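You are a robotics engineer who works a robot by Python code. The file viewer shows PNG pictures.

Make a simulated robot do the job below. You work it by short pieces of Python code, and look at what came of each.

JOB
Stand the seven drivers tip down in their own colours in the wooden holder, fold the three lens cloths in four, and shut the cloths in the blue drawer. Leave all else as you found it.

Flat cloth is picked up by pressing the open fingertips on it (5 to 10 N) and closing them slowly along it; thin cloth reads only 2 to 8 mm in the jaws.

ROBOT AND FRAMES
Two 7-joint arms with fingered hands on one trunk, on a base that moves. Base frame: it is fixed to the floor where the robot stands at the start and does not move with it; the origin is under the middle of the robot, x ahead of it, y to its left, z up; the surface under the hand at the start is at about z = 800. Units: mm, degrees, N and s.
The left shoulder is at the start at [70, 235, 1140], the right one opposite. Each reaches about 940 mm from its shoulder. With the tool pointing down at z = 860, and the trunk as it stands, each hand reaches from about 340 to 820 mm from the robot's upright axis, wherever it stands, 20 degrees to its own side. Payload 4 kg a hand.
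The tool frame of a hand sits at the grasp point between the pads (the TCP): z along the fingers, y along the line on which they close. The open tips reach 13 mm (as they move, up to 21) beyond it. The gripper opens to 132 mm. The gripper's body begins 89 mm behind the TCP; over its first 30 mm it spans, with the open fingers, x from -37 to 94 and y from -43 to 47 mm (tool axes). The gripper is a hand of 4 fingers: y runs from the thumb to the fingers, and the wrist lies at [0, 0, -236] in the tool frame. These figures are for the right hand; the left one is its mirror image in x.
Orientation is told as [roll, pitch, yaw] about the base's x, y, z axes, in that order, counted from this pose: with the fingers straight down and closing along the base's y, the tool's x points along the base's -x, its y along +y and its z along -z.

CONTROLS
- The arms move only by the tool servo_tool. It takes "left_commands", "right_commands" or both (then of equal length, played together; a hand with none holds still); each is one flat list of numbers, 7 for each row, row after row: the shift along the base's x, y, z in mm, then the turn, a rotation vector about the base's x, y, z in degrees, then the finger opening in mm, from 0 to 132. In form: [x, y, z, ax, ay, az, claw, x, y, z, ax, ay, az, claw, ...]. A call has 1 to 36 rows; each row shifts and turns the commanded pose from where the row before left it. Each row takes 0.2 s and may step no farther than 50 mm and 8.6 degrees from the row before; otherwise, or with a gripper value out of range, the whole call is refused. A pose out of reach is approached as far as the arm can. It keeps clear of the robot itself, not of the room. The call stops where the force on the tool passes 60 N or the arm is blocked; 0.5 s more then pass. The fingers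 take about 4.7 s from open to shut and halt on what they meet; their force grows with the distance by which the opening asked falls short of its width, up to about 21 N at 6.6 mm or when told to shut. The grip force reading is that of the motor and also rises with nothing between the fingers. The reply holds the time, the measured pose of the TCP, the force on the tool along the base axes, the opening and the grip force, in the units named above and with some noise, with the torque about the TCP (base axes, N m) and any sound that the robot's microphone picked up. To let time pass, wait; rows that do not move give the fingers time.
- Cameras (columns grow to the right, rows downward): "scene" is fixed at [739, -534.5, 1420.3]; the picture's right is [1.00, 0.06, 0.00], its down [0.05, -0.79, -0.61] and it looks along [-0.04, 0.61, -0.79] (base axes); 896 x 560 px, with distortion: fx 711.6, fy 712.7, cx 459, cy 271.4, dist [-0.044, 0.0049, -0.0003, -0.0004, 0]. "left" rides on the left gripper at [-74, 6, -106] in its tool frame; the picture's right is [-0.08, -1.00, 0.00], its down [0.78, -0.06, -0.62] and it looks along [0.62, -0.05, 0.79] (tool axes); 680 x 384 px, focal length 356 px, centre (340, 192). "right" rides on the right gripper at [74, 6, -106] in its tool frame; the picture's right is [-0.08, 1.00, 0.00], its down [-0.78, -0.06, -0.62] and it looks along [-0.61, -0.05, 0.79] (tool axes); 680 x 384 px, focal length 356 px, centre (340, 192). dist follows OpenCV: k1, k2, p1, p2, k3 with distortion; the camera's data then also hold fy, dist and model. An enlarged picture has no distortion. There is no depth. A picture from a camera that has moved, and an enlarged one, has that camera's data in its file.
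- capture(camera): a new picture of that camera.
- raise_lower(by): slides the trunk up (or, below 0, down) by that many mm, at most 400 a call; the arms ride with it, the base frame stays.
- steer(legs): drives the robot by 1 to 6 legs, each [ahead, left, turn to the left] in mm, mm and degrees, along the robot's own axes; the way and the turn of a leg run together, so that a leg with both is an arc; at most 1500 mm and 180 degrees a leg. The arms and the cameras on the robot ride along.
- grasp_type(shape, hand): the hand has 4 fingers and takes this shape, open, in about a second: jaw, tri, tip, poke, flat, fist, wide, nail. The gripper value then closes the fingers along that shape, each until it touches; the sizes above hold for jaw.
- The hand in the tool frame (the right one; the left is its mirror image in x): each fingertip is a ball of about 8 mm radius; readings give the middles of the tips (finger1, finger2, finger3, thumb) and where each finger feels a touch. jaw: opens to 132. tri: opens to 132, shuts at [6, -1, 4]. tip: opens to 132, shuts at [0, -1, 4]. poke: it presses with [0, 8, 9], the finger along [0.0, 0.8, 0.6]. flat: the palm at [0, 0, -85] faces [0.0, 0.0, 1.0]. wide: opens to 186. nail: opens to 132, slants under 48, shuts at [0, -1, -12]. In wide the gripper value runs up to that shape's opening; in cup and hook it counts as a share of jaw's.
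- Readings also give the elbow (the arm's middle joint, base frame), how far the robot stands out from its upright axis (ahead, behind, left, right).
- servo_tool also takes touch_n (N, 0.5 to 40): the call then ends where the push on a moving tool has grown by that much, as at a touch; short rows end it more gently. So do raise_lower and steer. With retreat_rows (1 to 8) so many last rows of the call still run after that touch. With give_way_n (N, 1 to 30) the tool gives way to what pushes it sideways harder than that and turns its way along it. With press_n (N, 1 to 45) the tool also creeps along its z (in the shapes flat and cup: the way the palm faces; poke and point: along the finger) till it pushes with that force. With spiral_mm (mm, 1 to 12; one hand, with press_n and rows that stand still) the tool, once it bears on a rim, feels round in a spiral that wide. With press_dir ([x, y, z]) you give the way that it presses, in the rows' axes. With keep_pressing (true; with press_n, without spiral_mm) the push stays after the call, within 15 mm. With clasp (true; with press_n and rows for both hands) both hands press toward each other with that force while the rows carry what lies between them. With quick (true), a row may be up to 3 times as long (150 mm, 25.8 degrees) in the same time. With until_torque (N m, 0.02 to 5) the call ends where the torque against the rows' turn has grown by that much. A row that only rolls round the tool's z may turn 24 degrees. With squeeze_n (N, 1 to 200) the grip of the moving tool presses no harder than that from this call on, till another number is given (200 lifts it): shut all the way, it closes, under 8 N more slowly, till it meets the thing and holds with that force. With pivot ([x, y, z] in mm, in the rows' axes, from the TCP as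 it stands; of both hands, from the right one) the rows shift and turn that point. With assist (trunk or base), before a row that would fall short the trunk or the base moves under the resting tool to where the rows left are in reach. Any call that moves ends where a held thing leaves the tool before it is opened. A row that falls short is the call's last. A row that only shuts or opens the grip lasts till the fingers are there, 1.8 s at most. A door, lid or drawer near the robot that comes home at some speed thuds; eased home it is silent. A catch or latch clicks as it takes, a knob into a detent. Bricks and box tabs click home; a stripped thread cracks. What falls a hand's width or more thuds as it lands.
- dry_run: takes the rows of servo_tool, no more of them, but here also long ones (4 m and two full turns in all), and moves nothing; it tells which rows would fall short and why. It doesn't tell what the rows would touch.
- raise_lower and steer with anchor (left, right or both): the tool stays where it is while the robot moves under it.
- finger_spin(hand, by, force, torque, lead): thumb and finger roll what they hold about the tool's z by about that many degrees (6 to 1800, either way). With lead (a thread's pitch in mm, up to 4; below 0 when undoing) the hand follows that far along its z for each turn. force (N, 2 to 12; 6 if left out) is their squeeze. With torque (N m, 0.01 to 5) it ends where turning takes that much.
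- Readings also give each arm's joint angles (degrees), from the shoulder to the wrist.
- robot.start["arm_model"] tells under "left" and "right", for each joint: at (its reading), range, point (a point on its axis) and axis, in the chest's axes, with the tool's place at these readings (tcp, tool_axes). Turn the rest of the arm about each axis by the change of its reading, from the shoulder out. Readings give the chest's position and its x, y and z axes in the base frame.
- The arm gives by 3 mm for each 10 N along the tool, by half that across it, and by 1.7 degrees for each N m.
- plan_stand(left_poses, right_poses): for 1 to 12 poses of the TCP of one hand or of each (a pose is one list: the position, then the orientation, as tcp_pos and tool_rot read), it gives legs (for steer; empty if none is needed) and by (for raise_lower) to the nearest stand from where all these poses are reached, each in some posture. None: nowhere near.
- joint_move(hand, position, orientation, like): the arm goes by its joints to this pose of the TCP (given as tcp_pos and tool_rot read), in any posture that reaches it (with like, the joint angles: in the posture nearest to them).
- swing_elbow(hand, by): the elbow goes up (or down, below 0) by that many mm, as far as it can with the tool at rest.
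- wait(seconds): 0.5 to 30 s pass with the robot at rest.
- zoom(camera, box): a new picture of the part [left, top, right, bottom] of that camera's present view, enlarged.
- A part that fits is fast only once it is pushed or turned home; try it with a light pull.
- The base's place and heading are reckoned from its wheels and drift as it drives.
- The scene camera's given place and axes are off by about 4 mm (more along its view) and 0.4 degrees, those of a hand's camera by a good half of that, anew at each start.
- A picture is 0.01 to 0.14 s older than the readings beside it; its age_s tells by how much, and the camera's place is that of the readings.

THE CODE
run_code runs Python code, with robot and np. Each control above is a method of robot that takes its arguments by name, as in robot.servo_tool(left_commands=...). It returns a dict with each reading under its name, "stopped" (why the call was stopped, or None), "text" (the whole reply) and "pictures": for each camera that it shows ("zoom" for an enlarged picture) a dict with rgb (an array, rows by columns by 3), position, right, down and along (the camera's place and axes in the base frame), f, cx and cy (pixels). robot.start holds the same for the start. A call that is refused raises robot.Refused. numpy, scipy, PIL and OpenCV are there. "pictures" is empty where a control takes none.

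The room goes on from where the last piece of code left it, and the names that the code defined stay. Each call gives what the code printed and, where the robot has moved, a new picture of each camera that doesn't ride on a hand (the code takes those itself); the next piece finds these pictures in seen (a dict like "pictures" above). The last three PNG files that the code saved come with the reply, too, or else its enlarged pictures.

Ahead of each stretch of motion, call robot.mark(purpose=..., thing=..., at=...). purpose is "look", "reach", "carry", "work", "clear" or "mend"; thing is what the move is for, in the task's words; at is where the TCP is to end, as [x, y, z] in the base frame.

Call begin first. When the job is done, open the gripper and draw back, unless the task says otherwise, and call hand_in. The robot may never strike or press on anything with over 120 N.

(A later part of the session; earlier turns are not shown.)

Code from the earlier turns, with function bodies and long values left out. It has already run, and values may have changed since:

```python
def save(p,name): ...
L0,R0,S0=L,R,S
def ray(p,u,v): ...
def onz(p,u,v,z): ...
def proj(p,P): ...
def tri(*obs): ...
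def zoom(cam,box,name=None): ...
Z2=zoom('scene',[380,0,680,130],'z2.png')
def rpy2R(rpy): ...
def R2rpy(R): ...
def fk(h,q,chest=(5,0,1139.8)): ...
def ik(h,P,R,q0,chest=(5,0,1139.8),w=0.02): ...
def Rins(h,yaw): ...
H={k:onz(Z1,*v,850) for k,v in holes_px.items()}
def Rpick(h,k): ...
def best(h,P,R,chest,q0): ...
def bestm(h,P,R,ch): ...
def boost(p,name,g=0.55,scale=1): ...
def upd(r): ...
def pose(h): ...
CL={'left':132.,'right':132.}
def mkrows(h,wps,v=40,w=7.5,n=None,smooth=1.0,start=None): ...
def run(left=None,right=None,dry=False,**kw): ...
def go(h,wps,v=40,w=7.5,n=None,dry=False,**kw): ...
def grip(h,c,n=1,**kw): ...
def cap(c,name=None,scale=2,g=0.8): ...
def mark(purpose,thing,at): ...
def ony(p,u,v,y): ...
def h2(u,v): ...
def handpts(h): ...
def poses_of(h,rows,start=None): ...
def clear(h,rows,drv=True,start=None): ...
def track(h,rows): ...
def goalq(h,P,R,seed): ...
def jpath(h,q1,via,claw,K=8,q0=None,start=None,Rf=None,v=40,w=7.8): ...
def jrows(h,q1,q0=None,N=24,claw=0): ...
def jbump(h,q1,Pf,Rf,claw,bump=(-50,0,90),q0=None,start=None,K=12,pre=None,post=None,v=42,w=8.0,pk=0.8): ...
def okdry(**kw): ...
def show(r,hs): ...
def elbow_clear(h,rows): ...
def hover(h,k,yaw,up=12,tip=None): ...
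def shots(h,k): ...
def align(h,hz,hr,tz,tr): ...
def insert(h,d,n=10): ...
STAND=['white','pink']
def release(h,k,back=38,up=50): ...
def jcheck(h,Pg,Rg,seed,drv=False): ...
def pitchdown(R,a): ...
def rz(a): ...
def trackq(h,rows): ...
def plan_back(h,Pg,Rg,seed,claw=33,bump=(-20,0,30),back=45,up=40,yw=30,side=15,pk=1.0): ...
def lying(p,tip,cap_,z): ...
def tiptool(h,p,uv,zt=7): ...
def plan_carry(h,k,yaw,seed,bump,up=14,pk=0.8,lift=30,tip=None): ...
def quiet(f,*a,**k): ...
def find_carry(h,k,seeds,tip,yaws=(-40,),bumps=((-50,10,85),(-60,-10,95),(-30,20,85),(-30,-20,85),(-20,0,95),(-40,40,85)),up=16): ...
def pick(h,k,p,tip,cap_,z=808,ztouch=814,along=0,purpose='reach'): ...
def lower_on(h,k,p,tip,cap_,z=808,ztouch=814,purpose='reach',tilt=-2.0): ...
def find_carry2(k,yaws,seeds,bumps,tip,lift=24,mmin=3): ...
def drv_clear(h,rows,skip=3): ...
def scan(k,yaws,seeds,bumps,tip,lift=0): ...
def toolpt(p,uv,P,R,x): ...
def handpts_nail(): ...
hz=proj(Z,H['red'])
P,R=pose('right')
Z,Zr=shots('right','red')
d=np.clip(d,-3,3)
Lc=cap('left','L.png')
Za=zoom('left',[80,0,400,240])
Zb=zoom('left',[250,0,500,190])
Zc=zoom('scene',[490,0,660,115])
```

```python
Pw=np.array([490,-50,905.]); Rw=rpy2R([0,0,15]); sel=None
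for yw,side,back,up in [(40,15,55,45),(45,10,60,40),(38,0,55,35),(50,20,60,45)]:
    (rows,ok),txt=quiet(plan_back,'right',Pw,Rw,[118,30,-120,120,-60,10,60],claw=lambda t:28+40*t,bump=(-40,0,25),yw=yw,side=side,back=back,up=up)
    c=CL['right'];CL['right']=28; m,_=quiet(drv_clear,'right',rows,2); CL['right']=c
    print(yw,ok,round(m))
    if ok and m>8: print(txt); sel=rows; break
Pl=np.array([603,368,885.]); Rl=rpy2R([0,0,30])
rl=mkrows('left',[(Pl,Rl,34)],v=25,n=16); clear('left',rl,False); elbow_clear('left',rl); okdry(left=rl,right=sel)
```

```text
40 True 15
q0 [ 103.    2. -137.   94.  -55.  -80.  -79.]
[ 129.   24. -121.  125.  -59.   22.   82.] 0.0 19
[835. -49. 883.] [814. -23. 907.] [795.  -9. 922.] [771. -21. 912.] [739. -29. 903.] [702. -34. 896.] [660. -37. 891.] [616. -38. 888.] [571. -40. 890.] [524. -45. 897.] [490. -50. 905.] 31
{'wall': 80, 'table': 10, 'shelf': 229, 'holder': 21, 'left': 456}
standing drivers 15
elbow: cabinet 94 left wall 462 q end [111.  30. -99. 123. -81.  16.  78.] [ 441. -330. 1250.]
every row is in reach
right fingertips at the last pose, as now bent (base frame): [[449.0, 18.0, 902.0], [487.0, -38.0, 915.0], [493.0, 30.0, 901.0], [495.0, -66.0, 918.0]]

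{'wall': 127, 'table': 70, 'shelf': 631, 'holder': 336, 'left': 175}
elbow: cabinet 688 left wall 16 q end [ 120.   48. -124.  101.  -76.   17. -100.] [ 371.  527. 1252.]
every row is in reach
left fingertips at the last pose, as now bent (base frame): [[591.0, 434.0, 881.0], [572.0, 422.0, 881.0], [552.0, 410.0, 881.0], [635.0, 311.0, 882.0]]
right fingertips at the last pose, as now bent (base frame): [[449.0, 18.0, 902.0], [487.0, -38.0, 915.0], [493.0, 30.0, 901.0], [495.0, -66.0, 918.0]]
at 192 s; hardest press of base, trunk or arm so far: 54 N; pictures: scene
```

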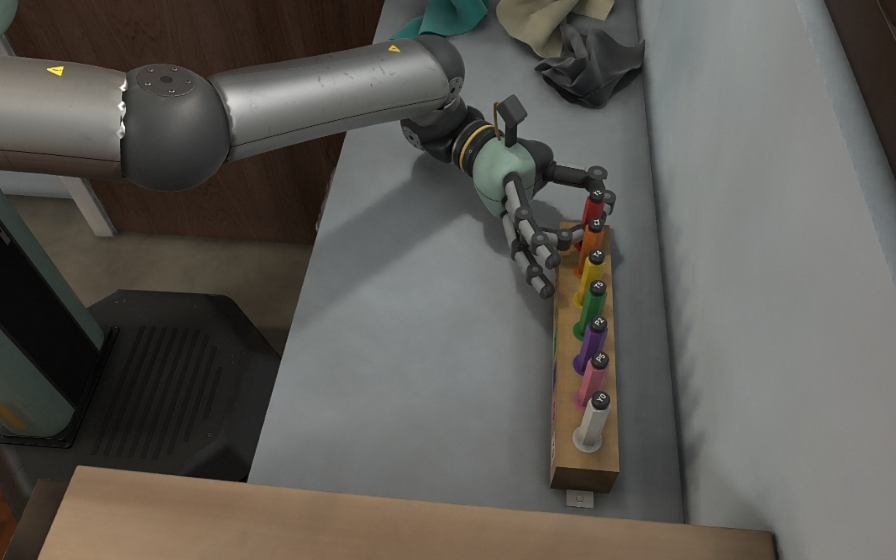

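```python
Pw=np.array([490,-10,905.])
(rows,ok),txt=quiet(plan_back,'right',Pw,Rw,[118,30,-120,120,-60,10,60],claw=lambda t:28+90*t,bump=(-40,0,25),yw=40,side=15,back=55,up=45); print(txt)
if ok:
    mark('clear','red driver',Pw); r=grip('right',28,2); r=run(right=rows)
    if not r['stopped']:
        r=upd(robot.grasp_type(shape='jaw',hand='right')); CL['right']=132
        mark('reach','teal cloth',[603,368,815])
        r=upd(robot.steer(legs=[[0,-42,0]])); show(r,['left','right']); print(r['robot x, y, heading'],r['chest position'])
        Rd=cap('right','R.png'); Zs=zoom('scene',[500,180,700,520],'z1.png')
```

```text
q0 [ 103.    2. -137.   94.  -55.  -80.  -79.]
[ 129.   18. -119.  122.  -57.   23.   86.] 0.0 22
[835. -49. 883.] [814. -23. 907.] [795.  -7. 922.] [771. -10. 912.] [739. -11. 903.] [702.  -9. 896.] [661.  -6. 891.] [616.  -3. 888.] [570.  -2. 890.] [523.  -5. 897.] [490. -10. 905.] 31
{'wall': 80, 'table': 10, 'shelf': 256, 'holder': 21, 'left': 456}
standing drivers 14
elbow: cabinet 94 left wall 462 q end [110.  23. -98. 120. -81.  16.  81.] [ 457. -292. 1250.]
every row is in reach
right fingertips at the last pose, as now bent (base frame): [[449.0, 58.0, 901.0], [487.0, 2.0, 915.0], [493.0, 70.0, 901.0], [495.0, -26.0, 918.0]]

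t 193.8 stopped: None
  right [842.8, -56.2, 879.6] [88.8, 89.6, -132.4] F [-0.2, -0.4, -0.3] op 28.3 g 0.0 q [73, -7, -98, 43, -63, -98, -101] el [470, -113, 1039]
   ['left_mean force: [-0.36, -0.06, -0.06]', 'right_mean force: [-0.36, -0.33, 0.22]']
t 201.0 stopped: None
  right [490.6, -10.6, 905.1] [0.2, 0.2, 14.9] F [0.0, -0.3, 0.2] op 118.3 g 0.0 q [120, 22, -108, 121, -70, 20, 84] el [440, -286, 1297]
t 203.4 stopped: None
  left [790.5, 295.7, 986.3] [-0.1, -31.9, 0.0] F [-0.2, 0.0, -0.2] op 109.2 g 0.0 q [124, 41, -123, 90, -58, 2, -131] el [386, 451, 1283]
  right [491.1, -53.7, 904.5] [0.2, 0.2, 14.9] F [0.3, 0.0, 0.0] op 131.8 g 0.0 q [120, 22, -108, 121, -70, 20, 84] el [440, -328, 1297]
[78.7, 7.5, -0.2] [78.9, 7.6, 1140.7]
at 203 s; hardest press of base, trunk or arm so far: 54 N; pictures: scene, R.png, z1.png
```

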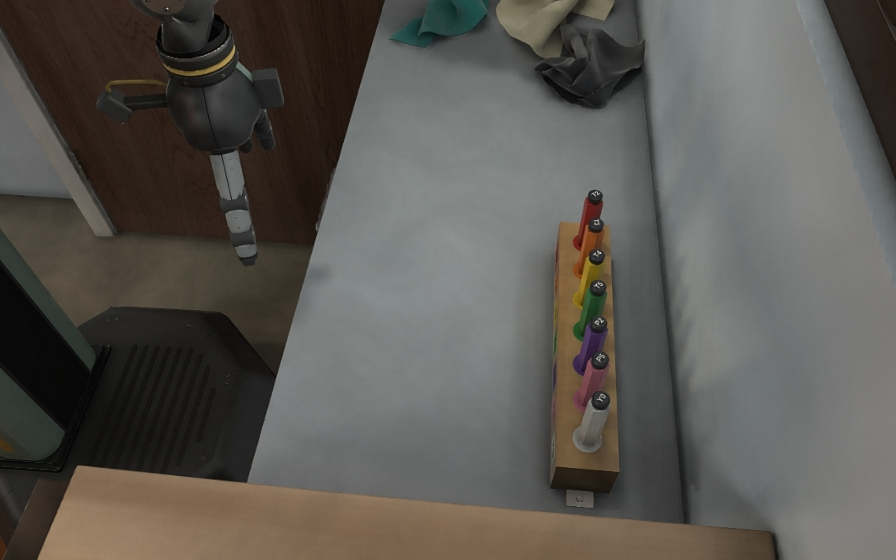

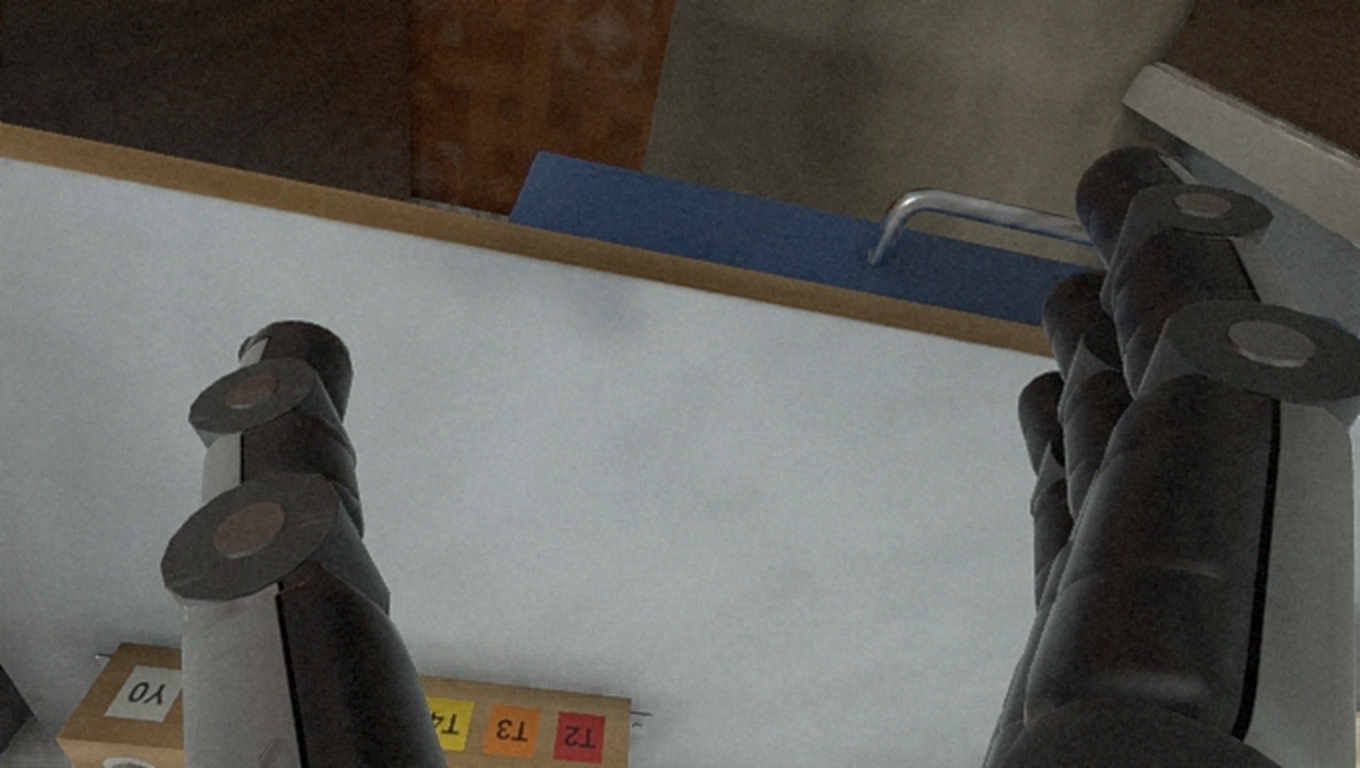

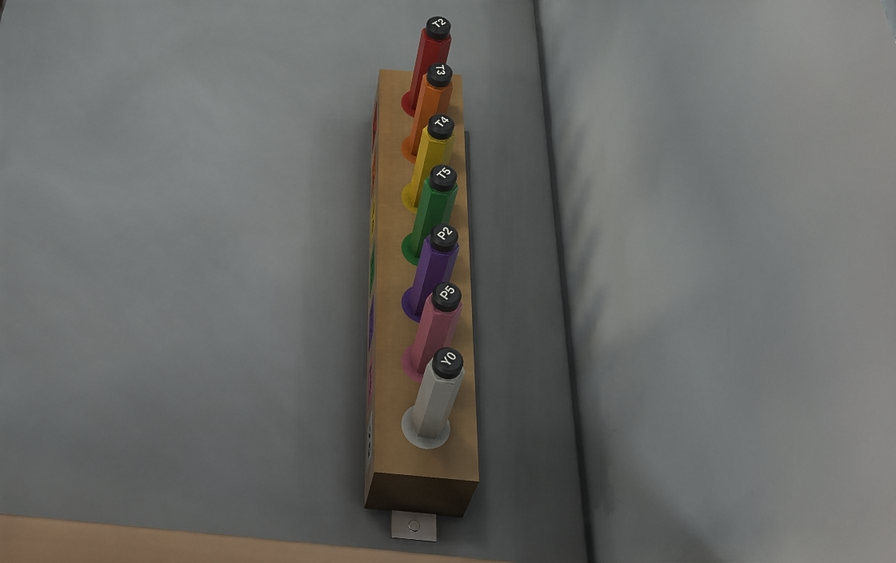

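```python
def onx(p,u,v,x):
    o,d=ray(p,u,v); return o+d*(x-o[0])/d[0]
for x in (548,555,562): print(x,onx(Rd,*h2(540,152),x),onx(Rd,*h2(508,222),x),onx(Rd,*h2(873,262),x))
Pl=np.array([603,368,880.]); Rl=rpy2R([0,0,30])
rl=mkrows('left',[(Pl,Rl,34)],v=25,n=15)
if elbow_clear('left',rl)>30 and okdry(left=rl):
    mark('reach','teal cloth corner',Pl); r=run(left=rl); L1=cap('left','L.png')
```

```text
548 [ 548.   -108.33  679.77] [ 548.   -109.03  756.02] [548.    42.72 737.28]
555 [ 555.   -110.63  661.71] [ 555.   -111.37  742.12] [555.    48.65 722.36]
562 [ 562.   -112.94  643.65] [ 562.   -113.71  728.22] [562.    54.58 707.44]
elbow: cabinet 658 left wall 43 q end [ 121.   52. -126.   99.  -76.   17. -107.] [ 355.  500. 1247.]
every row is in reach
left fingertips at the last pose, as now bent (base frame): [[591.0, 434.0, 875.0], [571.0, 423.0, 875.0], [552.0, 411.0, 875.0], [635.0, 312.0, 877.0]]
t 207.5 stopped: None
  left [602.7, 368.2, 879.4] [0.1, -0.2, 29.7] F [0.1, 0.0, 0.3] op 34.8 g 0.1 q [121, 53, -126, 100, -77, 16, -107] el [352, 503, 1245]
at 208 s; hardest press of base, trunk or arm so far: 54 N; pictures: scene, L.png
```

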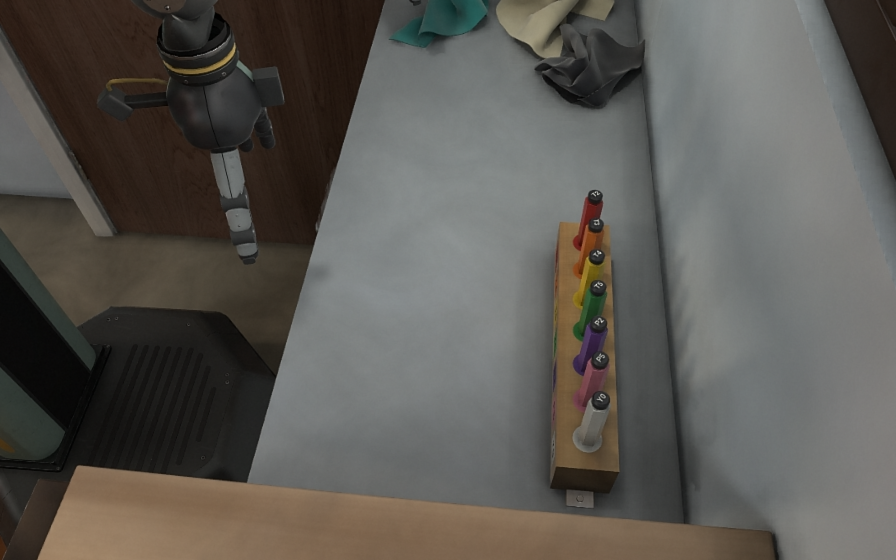

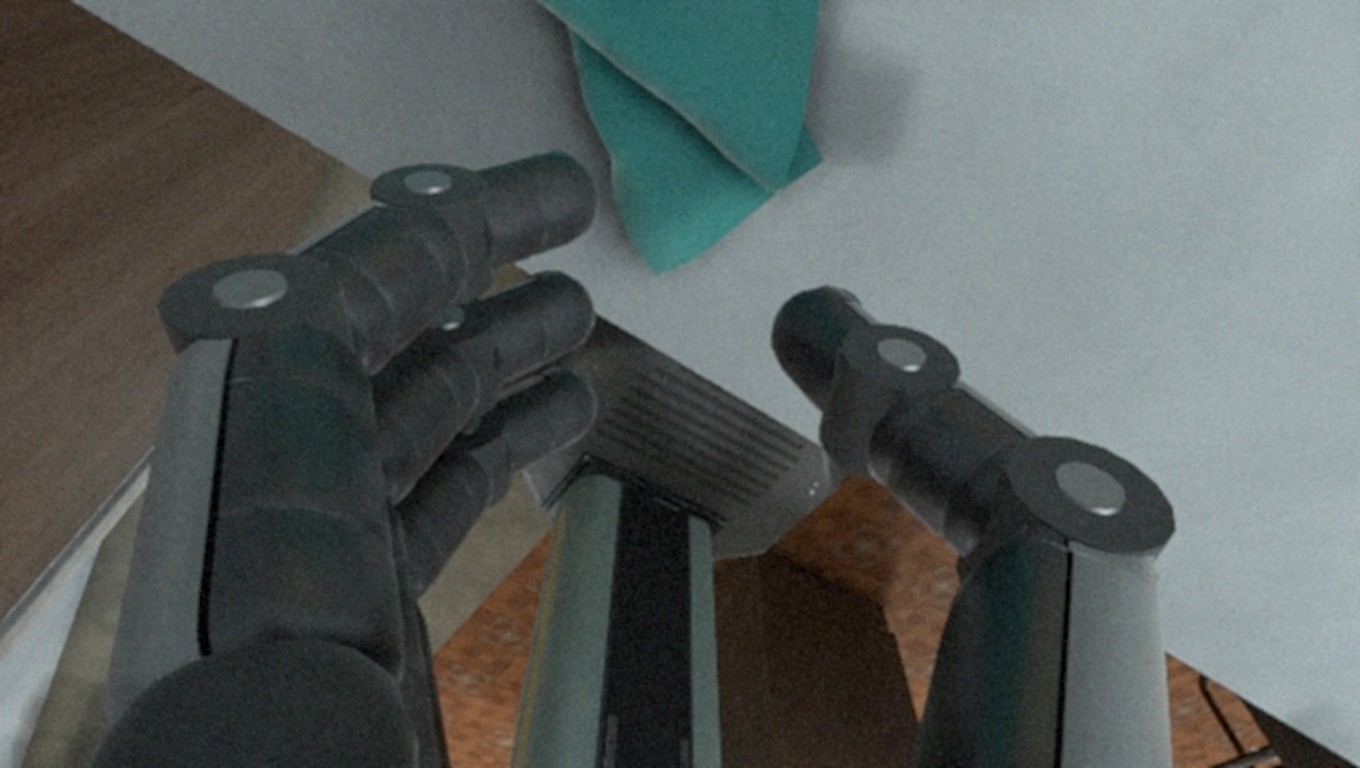

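```python
for uv in [(658,274),(820,160),(611,170),(572,35),(778,190),(660,100)]: print(uv,onz(L1,*h2(*uv),801))
Zt=zoom('scene',[380,0,500,70]); boost(Zt,'z1.png',0.7)
print(tri((Z2,40,187),(L1,*h2(658,274))))
```

```text
(658, 274) [575.03 358.55 801.  ]
(820, 160) [627.48 341.78 801.  ]
(611, 170) [594.21 385.93 801.  ]
(572, 35) [617.34 410.43 801.  ]
(778, 190) [614.83 345.71 801.  ]
(660, 100) [616.59 384.99 801.  ]
(array([582.92, 360.75, 808.93]), [3.7, 3.7])
at 208 s; hardest press of base, trunk or arm so far: 54 N; pictures: z1.png
```

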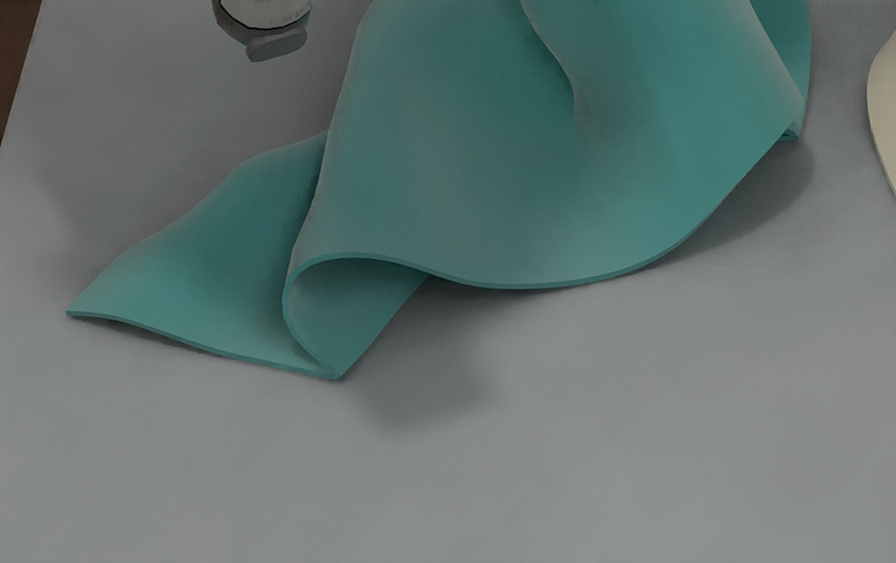

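```python
def pinch(h,xy,R,op=32,zt=814,press=6,sq=16,zapp=None,what='cloth corner',purpose='reach'):
    mark(purpose,what,[xy[0],xy[1],zt])
    wps=[([xy[0],xy[1],zapp],R,op)] if zapp else []
    r=go(h,wps+[([xy[0],xy[1],zt+6],R,op)],v=20)
    if r['stopped']: return r
    rows=[[0,0,0,0,0,0,op]]*3+[[0,0,0,0,0,0,c] for c in np.arange(op-4,0,-4)]+[[0,0,0,0,0,0,0]]*2
    r=run(**{h:rows},press_n=press,squeeze_n=sq); print(r[h+'_fingertips']); return r
r=pinch('left',(597,365),rpy2R([0,0,22]),op=32,what='teal cloth corner')
L1=cap('left','L.png'); Zt=zoom('scene',[370,0,510,80]); boost(Zt,'z1.png',0.7)
```

```text
t 209.0 stopped: None
  left [596.9, 365.2, 820.6] [0.0, 0.0, 22.3] F [0.3, 0.3, 0.6] op 33.3 g 0.0 q [115, 53, -127, 101, -71, 11, -113] el [360, 506, 1220]
t 212.7 stopped: None
  left [597.9, 364.4, 811.8] [0.0, 0.0, 22.4] F [-0.7, -0.8, 5.3] op 5.5 g 15.9 q [113, 53, -127, 100, -70, 10, -113] el [363, 505, 1216]
   ['left_mean force: [-0.44, 0.73, 4.29]', 'left_touch: [-, [2.1, 10.5, 14.0], -, -]', 'right_mean force: [-0.16, -0.26, 0.09]']
[[-22.8, 5.2, 2.9], [-0.7, 11.6, 3.7], [23.6, 3.9, 1.4], [0.6, -5.5, 1.3]]
at 213 s; hardest press of base, trunk or arm so far: 54 N; pictures: scene, L.png, z1.png
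```

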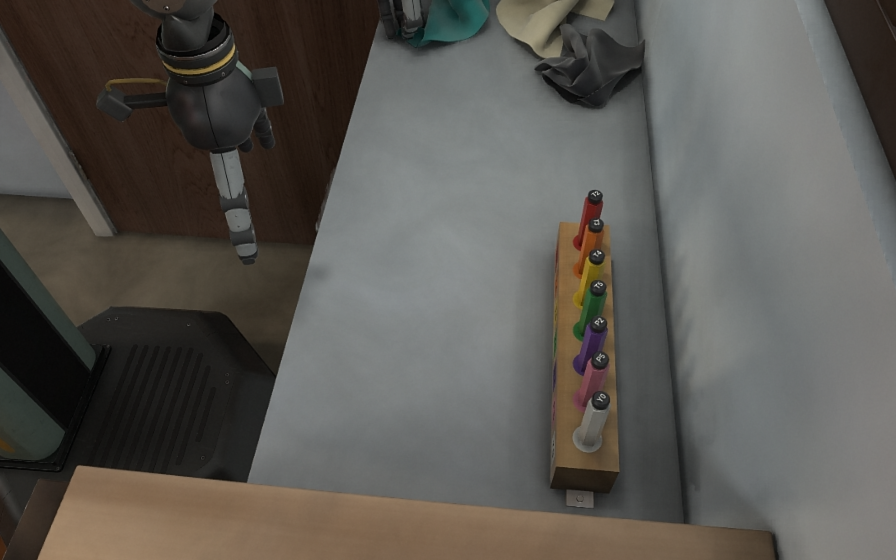

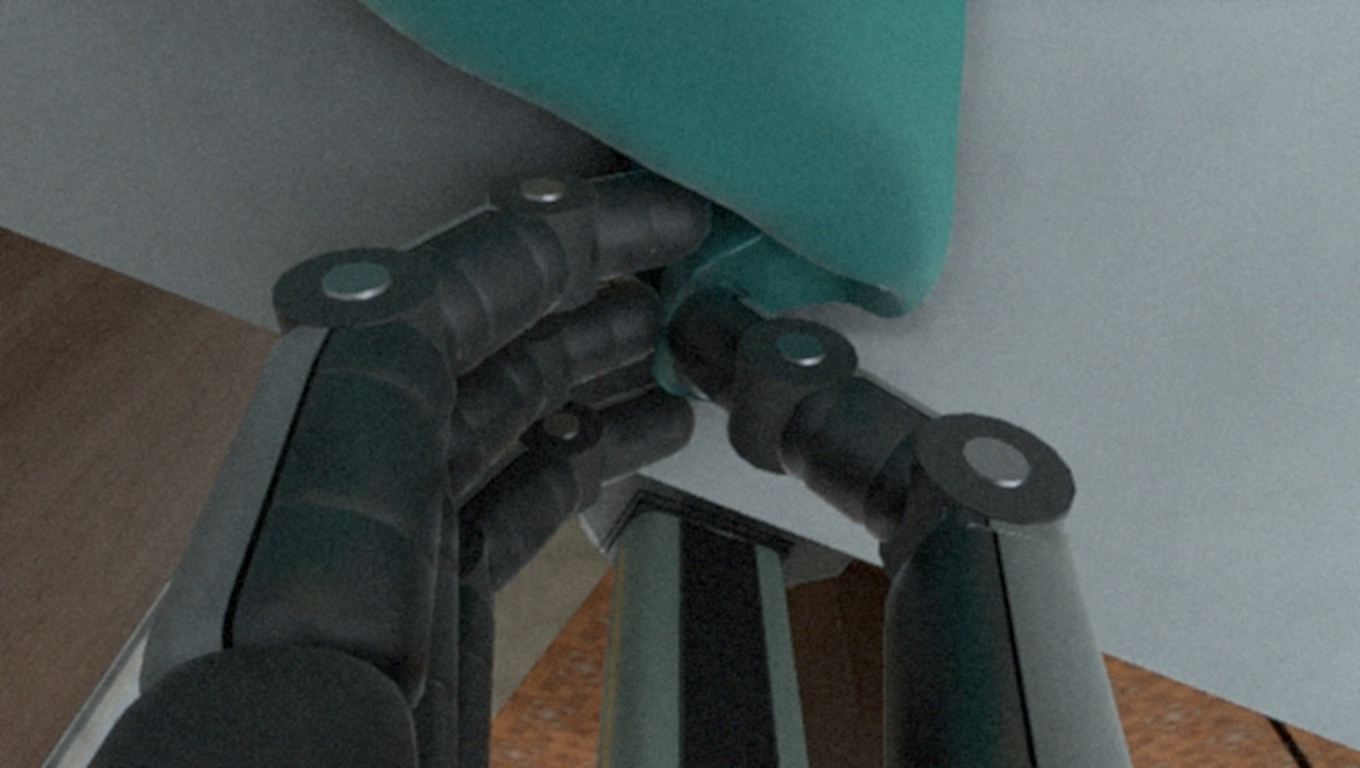

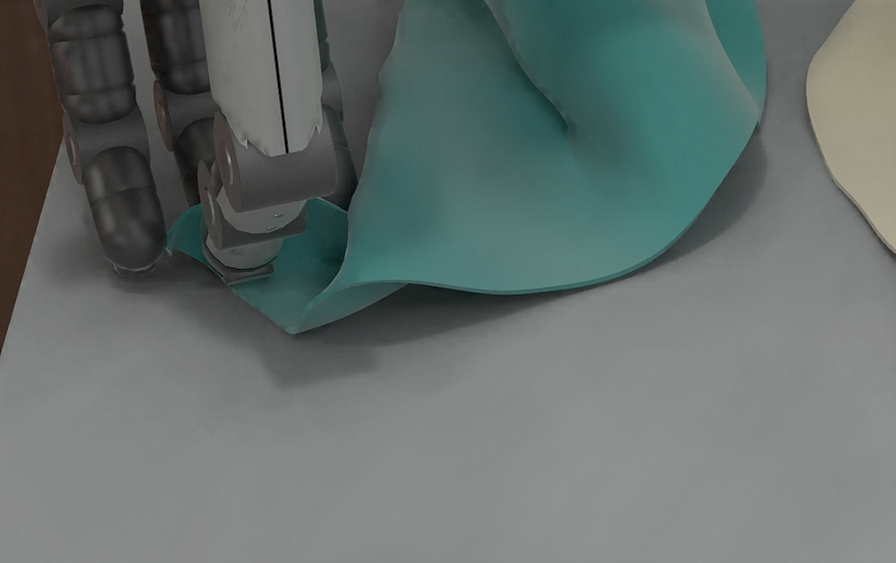

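```python
P,R=pose('left')
rows=mkrows('left',[(P+[0,0,30],R,0),([625,335,950],rpy2R([0,-12,25]),0),([680,240,1060],rpy2R([0,-32,30]),0),([735,150,1100],rpy2R([0,-40,30]),0)],v=22)
print(len(rows))
if elbow_clear('left',rows)>25 and okdry(left=rows):
    mark('work','teal cloth: lift to shake it out',[735,150,1100]); r=run(left=rows); L1=cap('left','L.png'); R1=cap('right','R.png')
```

```text
21
elbow: cabinet 488 left wall 40 q end [ 135.   10. -119.   88.  -81.    5.  -81.] [ 400.  280. 1375.]
every row is in reach
left fingertips at the last pose, as now bent (base frame): [[748.0, 164.0, 1110.0], [731.0, 162.0, 1094.0], [718.0, 146.0, 1081.0], [738.0, 146.0, 1096.0]]
t 218.0 stopped: None
  left [733.8, 150.5, 1097.6] [-0.2, -39.9, 30.0] F [-0.5, 0.0, 0.0] op 0.3 g 16.2 q [139, 9, -125, 92, -75, 9, -77] el [384, 273, 1393]
at 219 s; hardest press of base, trunk or arm so far: 54 N; pictures: scene, L.png, R.png
```

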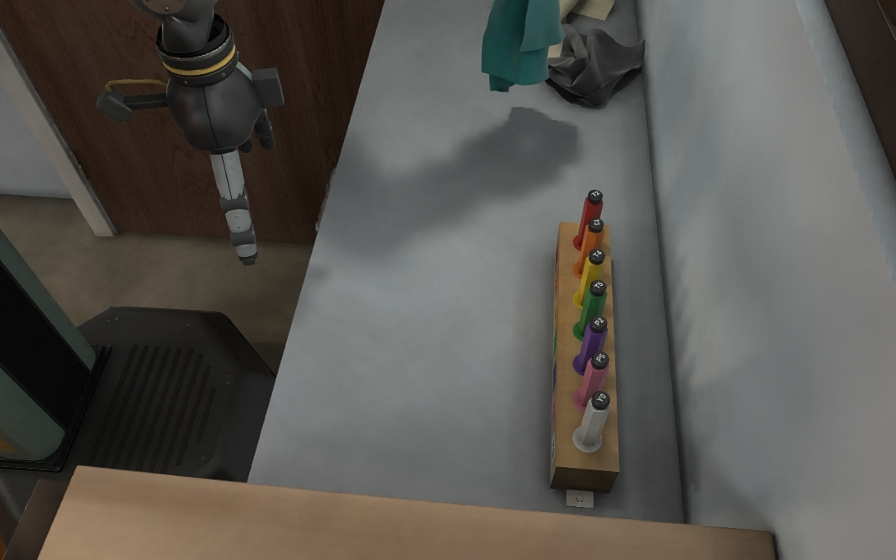

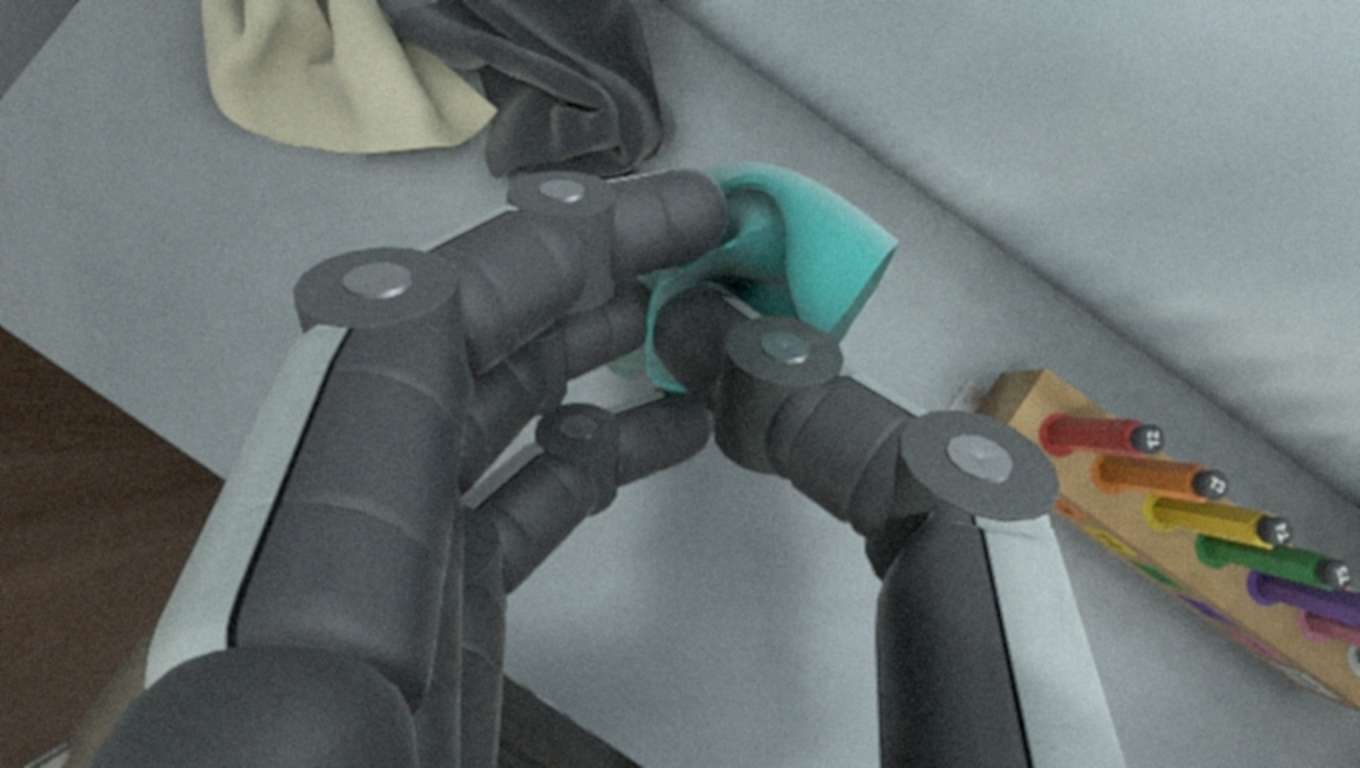

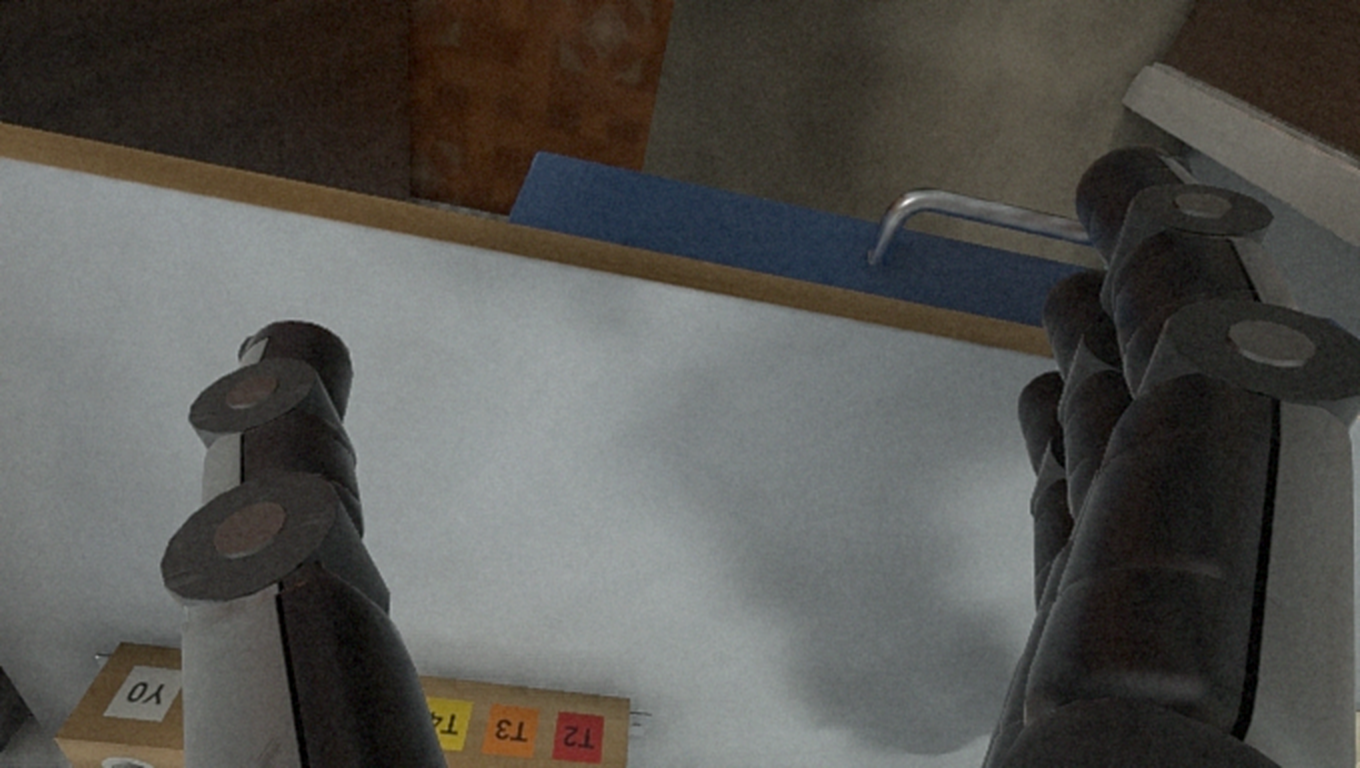

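```python
Zt=zoom('scene',[440,0,600,110]); boost(Zt,'z1.png',0.7)
Zl=zoom('left',[280,60,480,220]); boost(Zl,'z2.png',0.8,1.5)
for y in (140,160,180): print(ony(S0,500,90,y),ony(S0,562,40,y),ony(S0,484,70,y))
```

```text
[744.34 140.   894.68] [808.61 140.   965.15] [724.94 140.   921.78]
[744.5  160.   879.09] [810.67 160.   951.65] [724.52 160.   907.  ]
[744.66 180.   863.5 ] [812.73 180.   938.15] [724.1  180.   892.21]
at 220 s; hardest press of base, trunk or arm so far: 54 N; pictures: z1.png, z2.png
```

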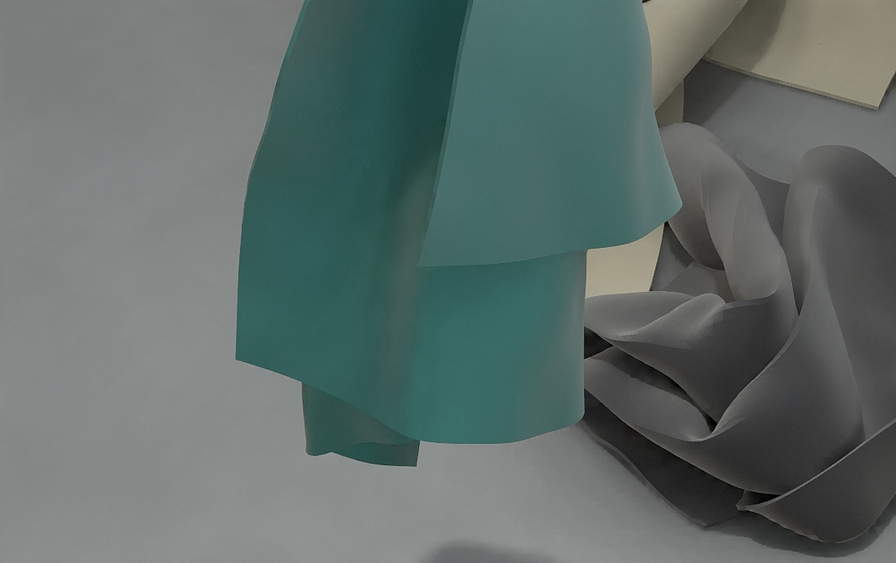

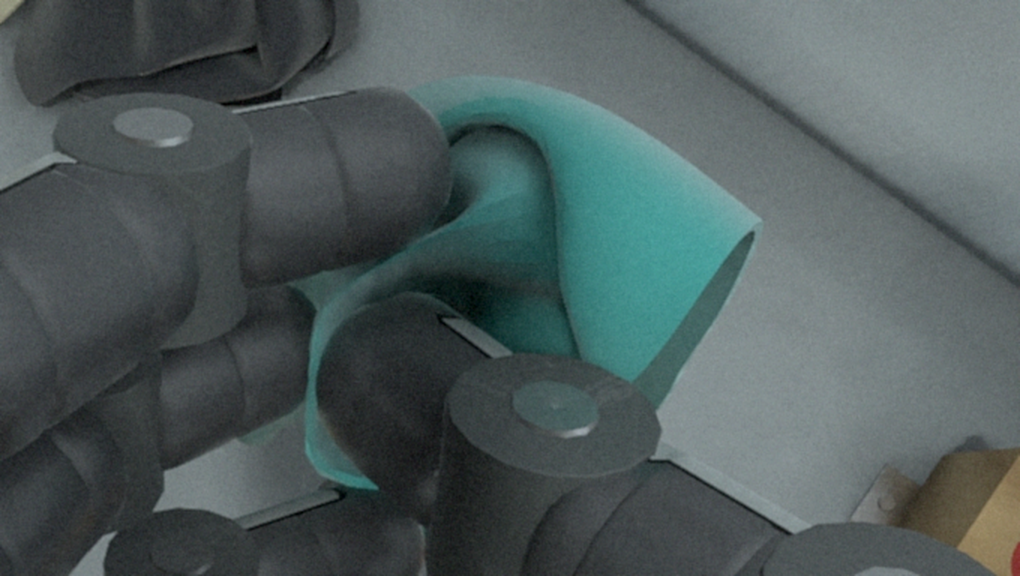

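```python
Pr=np.array([640,55,940.]); Rr=rpy2R([0,-55,42]); print(Rr[:,2],Rr[:,0])
rows=mkrows('right',[(Pr,Rr,60)],v=25,n=13); clear('right',rows,False)
if elbow_clear('right',rows)>25 and okdry(right=rows):
    mark('reach','teal cloth, second corner',[725,140,925]); r=run(right=rows); R1=cap('right','R.png'); Zt=zoom('scene',[420,0,620,130]); boost(Zt,'z1.png',0.7)
```

```text
[ 0.61  0.55 -0.57] [-0.43 -0.38 -0.82]
{'wall': 266, 'table': 91, 'shelf': 236, 'holder': 174, 'left': 516}
elbow: cabinet 165 left wall 602 q end [ 107.   32. -113.  123.  -29.  -33.   35.] [ 442. -390. 1223.]
every row is in reach
right fingertips at the last pose, as now bent (base frame): [[584.0, 105.0, 919.0], [594.0, 114.0, 937.0], [603.0, 122.0, 956.0], [693.0, 1.0, 938.0]]
t 223.3 stopped: None
  right [640.3, 56.2, 940.4] [-0.1, -55.0, 41.7] F [-0.6, -1.2, 0.4] op 61.1 g 0.0 q [107, 32, -112, 124, -30, -34, 36] el [443, -389, 1222]
at 223 s; hardest press of base, trunk or arm so far: 54 N; pictures: scene, R.png, z1.png
```

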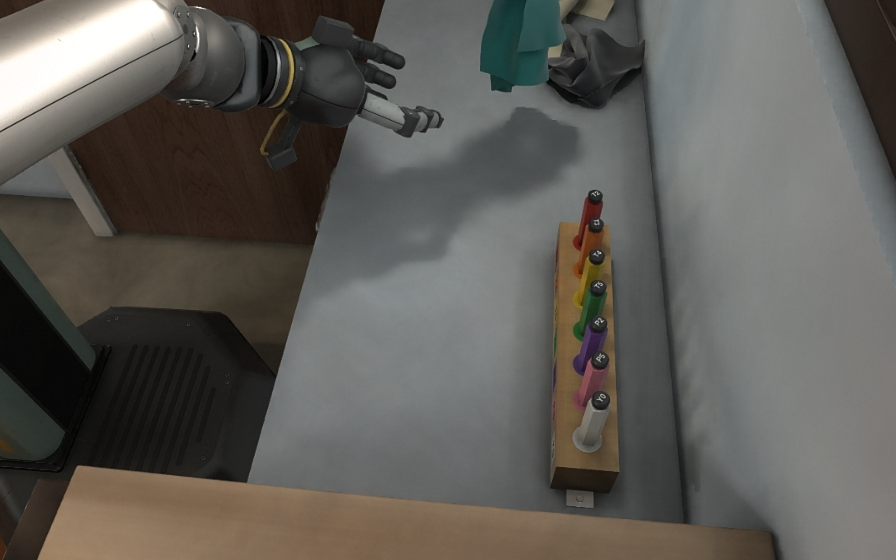

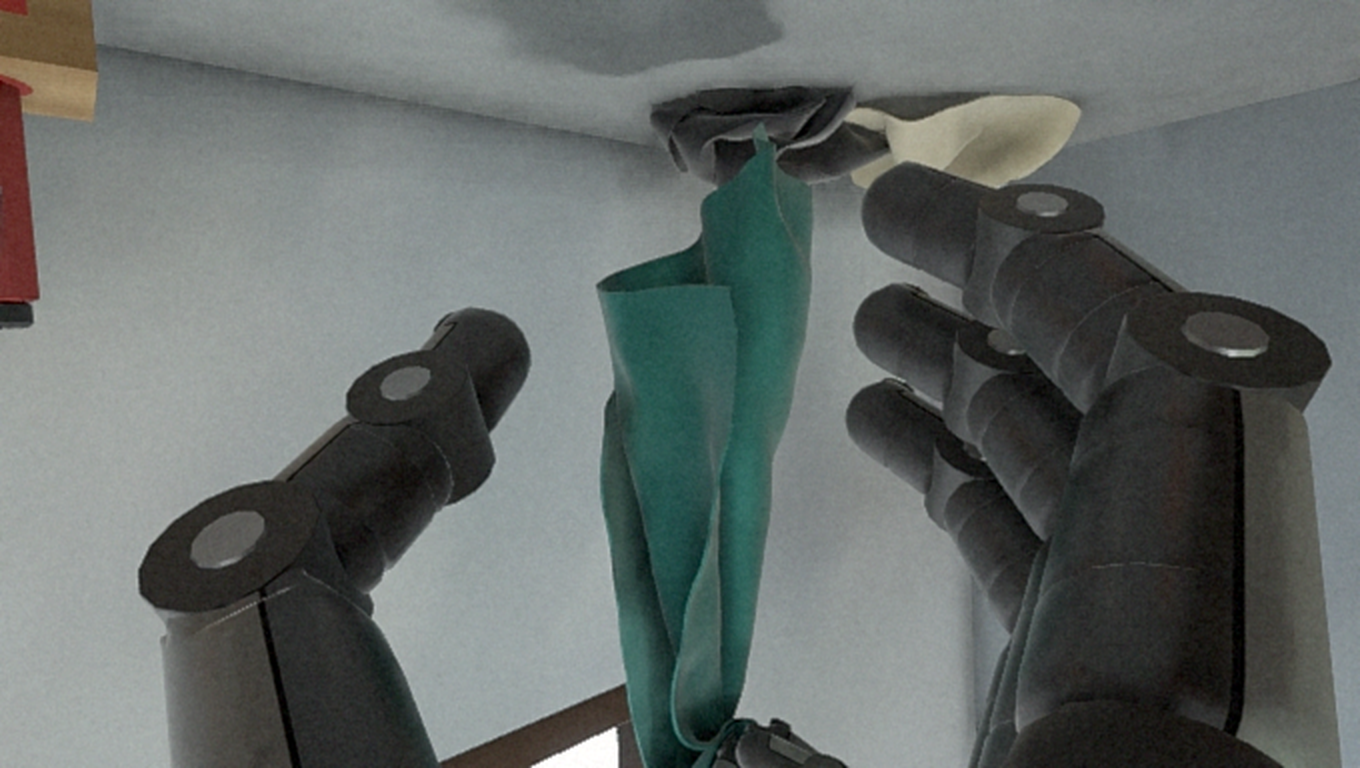

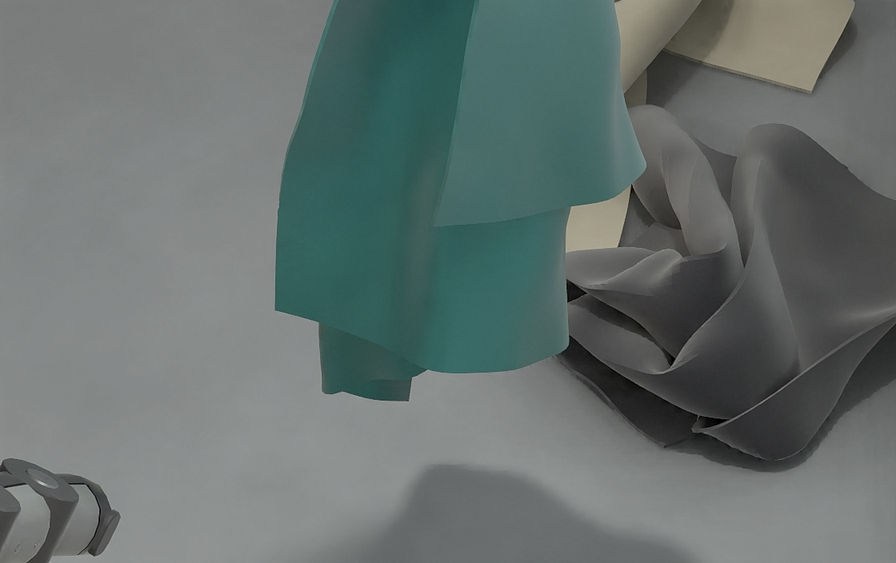

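```python
Zr=zoom('right',[310,40,470,200]); boost(Zr,'z2.png',0.7,1.5)
print('B',tri((Zt,434,226),(R1,*h2(730,287))))
print('foldB',tri((Zt,646,168),(R1,*h2(598,287))))
for uv in [(775,165),(790,215),(808,265),(760,123)]: print('C?',uv,tri((Zt,275,310),(R1,*h2(*uv))))
print('D?',tri((Zt,409,401),(R1,*h2(760,123))),tri((Zt,324,392),(R1,*h2(760,123))))
o,d=ray(Zt,275,310)
for y in range(110,200,10): X=o+d*(y-o[1])/d[1]; print(y,X,proj(Zr,X)*1.5)
```

```text
B (array([762.26, 184.67, 916.94]), [0.27, 0.27])
foldB (array([822.79, 171.47, 924.81]), [18.48, 18.48])
C? (775, 165) (array([721.81, 179.81, 881.72]), [7.5, 7.5])
C? (790, 215) (array([719.15, 175.64, 894.69]), [0.95, 0.95])
C? (808, 265) (array([715.16, 170.12, 908.02]), [9.5, 9.5])
C? (760, 123) (array([723.1 , 180.32, 872.14]), [14.99, 14.99])
D? (array([758.79, 203.14, 845.32]), [2.25, 2.25]) (array([734.84, 181.97, 858.48]), [2.22, 2.22])
110 [721.33 110.   942.3 ] [274.83 489.91]
120 [721.06 120.   934.88] [317.68 445.56]
130 [720.78 130.   927.47] [358.47 403.35]
140 [720.51 140.   920.05] [397.34 363.13]
150 [720.23 150.   912.63] [434.43 324.75]
160 [719.96 160.   905.22] [469.85 288.09]
170 [719.69 170.   897.8 ] [503.72 253.05]
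180 [719.41 180.   890.38] [536.13 219.5 ]
190 [719.14 190.   882.97] [567.18 187.37]
at 223 s; hardest press of base, trunk or arm so far: 54 N; pictures: z2.png
```

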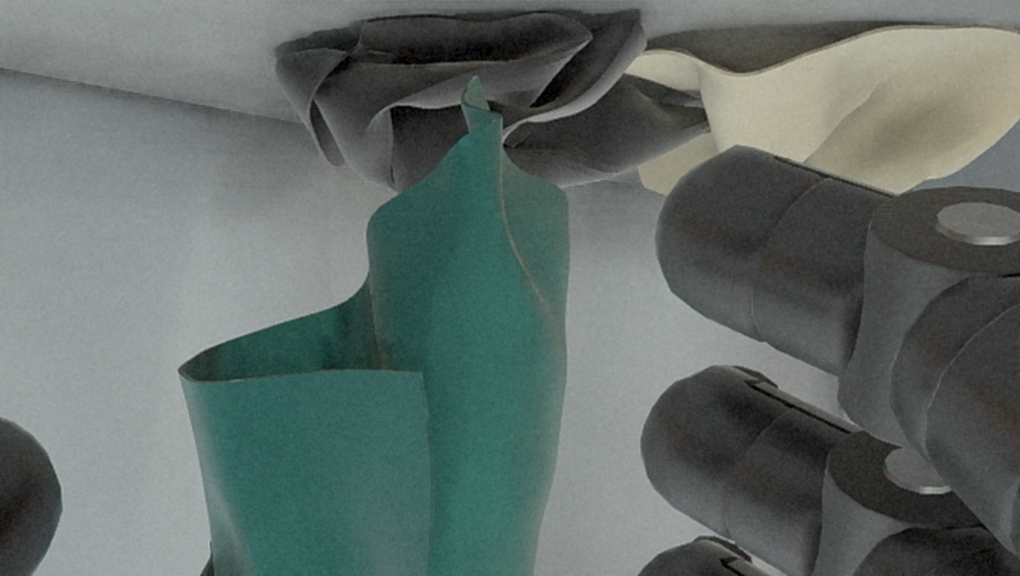

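```python
print(tri((Zt,430,372),(Zr,500/1.5,120/1.5)),tri((Zt,278,208),(Zr,560/1.5,340/1.5)))
Rr=rpy2R([0,-60,42]); Q=np.array([727.,181,906]); Pr=Q-Rr[:,2]*50
mark('reach','teal cloth, second corner',Q)
r=go('right',[(Pr,Rr,40)],v=25); R1=cap('right','R.png'); Zt=zoom('scene',[430,0,590,110]); boost(Zt,'z1.png',0.7)
P,R=pose('right'); print(proj(R1,[719.5,174,895])*2,proj(R1,Q)*2)
```

```text
(array([763.6 , 214.19, 850.97]), [5.09, 5.09]) (array([720.06, 188.16, 916.11]), [1.84, 1.84])
t 225.8 stopped: None
  right [694.5, 151.4, 930.5] [-0.2, -59.9, 42.8] F [-0.8, -1.3, 0.2] op 39.5 g 0.1 q [101, 18, -111, 106, -22, -34, 31] el [480, -307, 1193]
[672.05 168.5 ] [677.69 223.5 ]
at 226 s; hardest press of base, trunk or arm so far: 54 N; pictures: scene, R.png, z1.png
```

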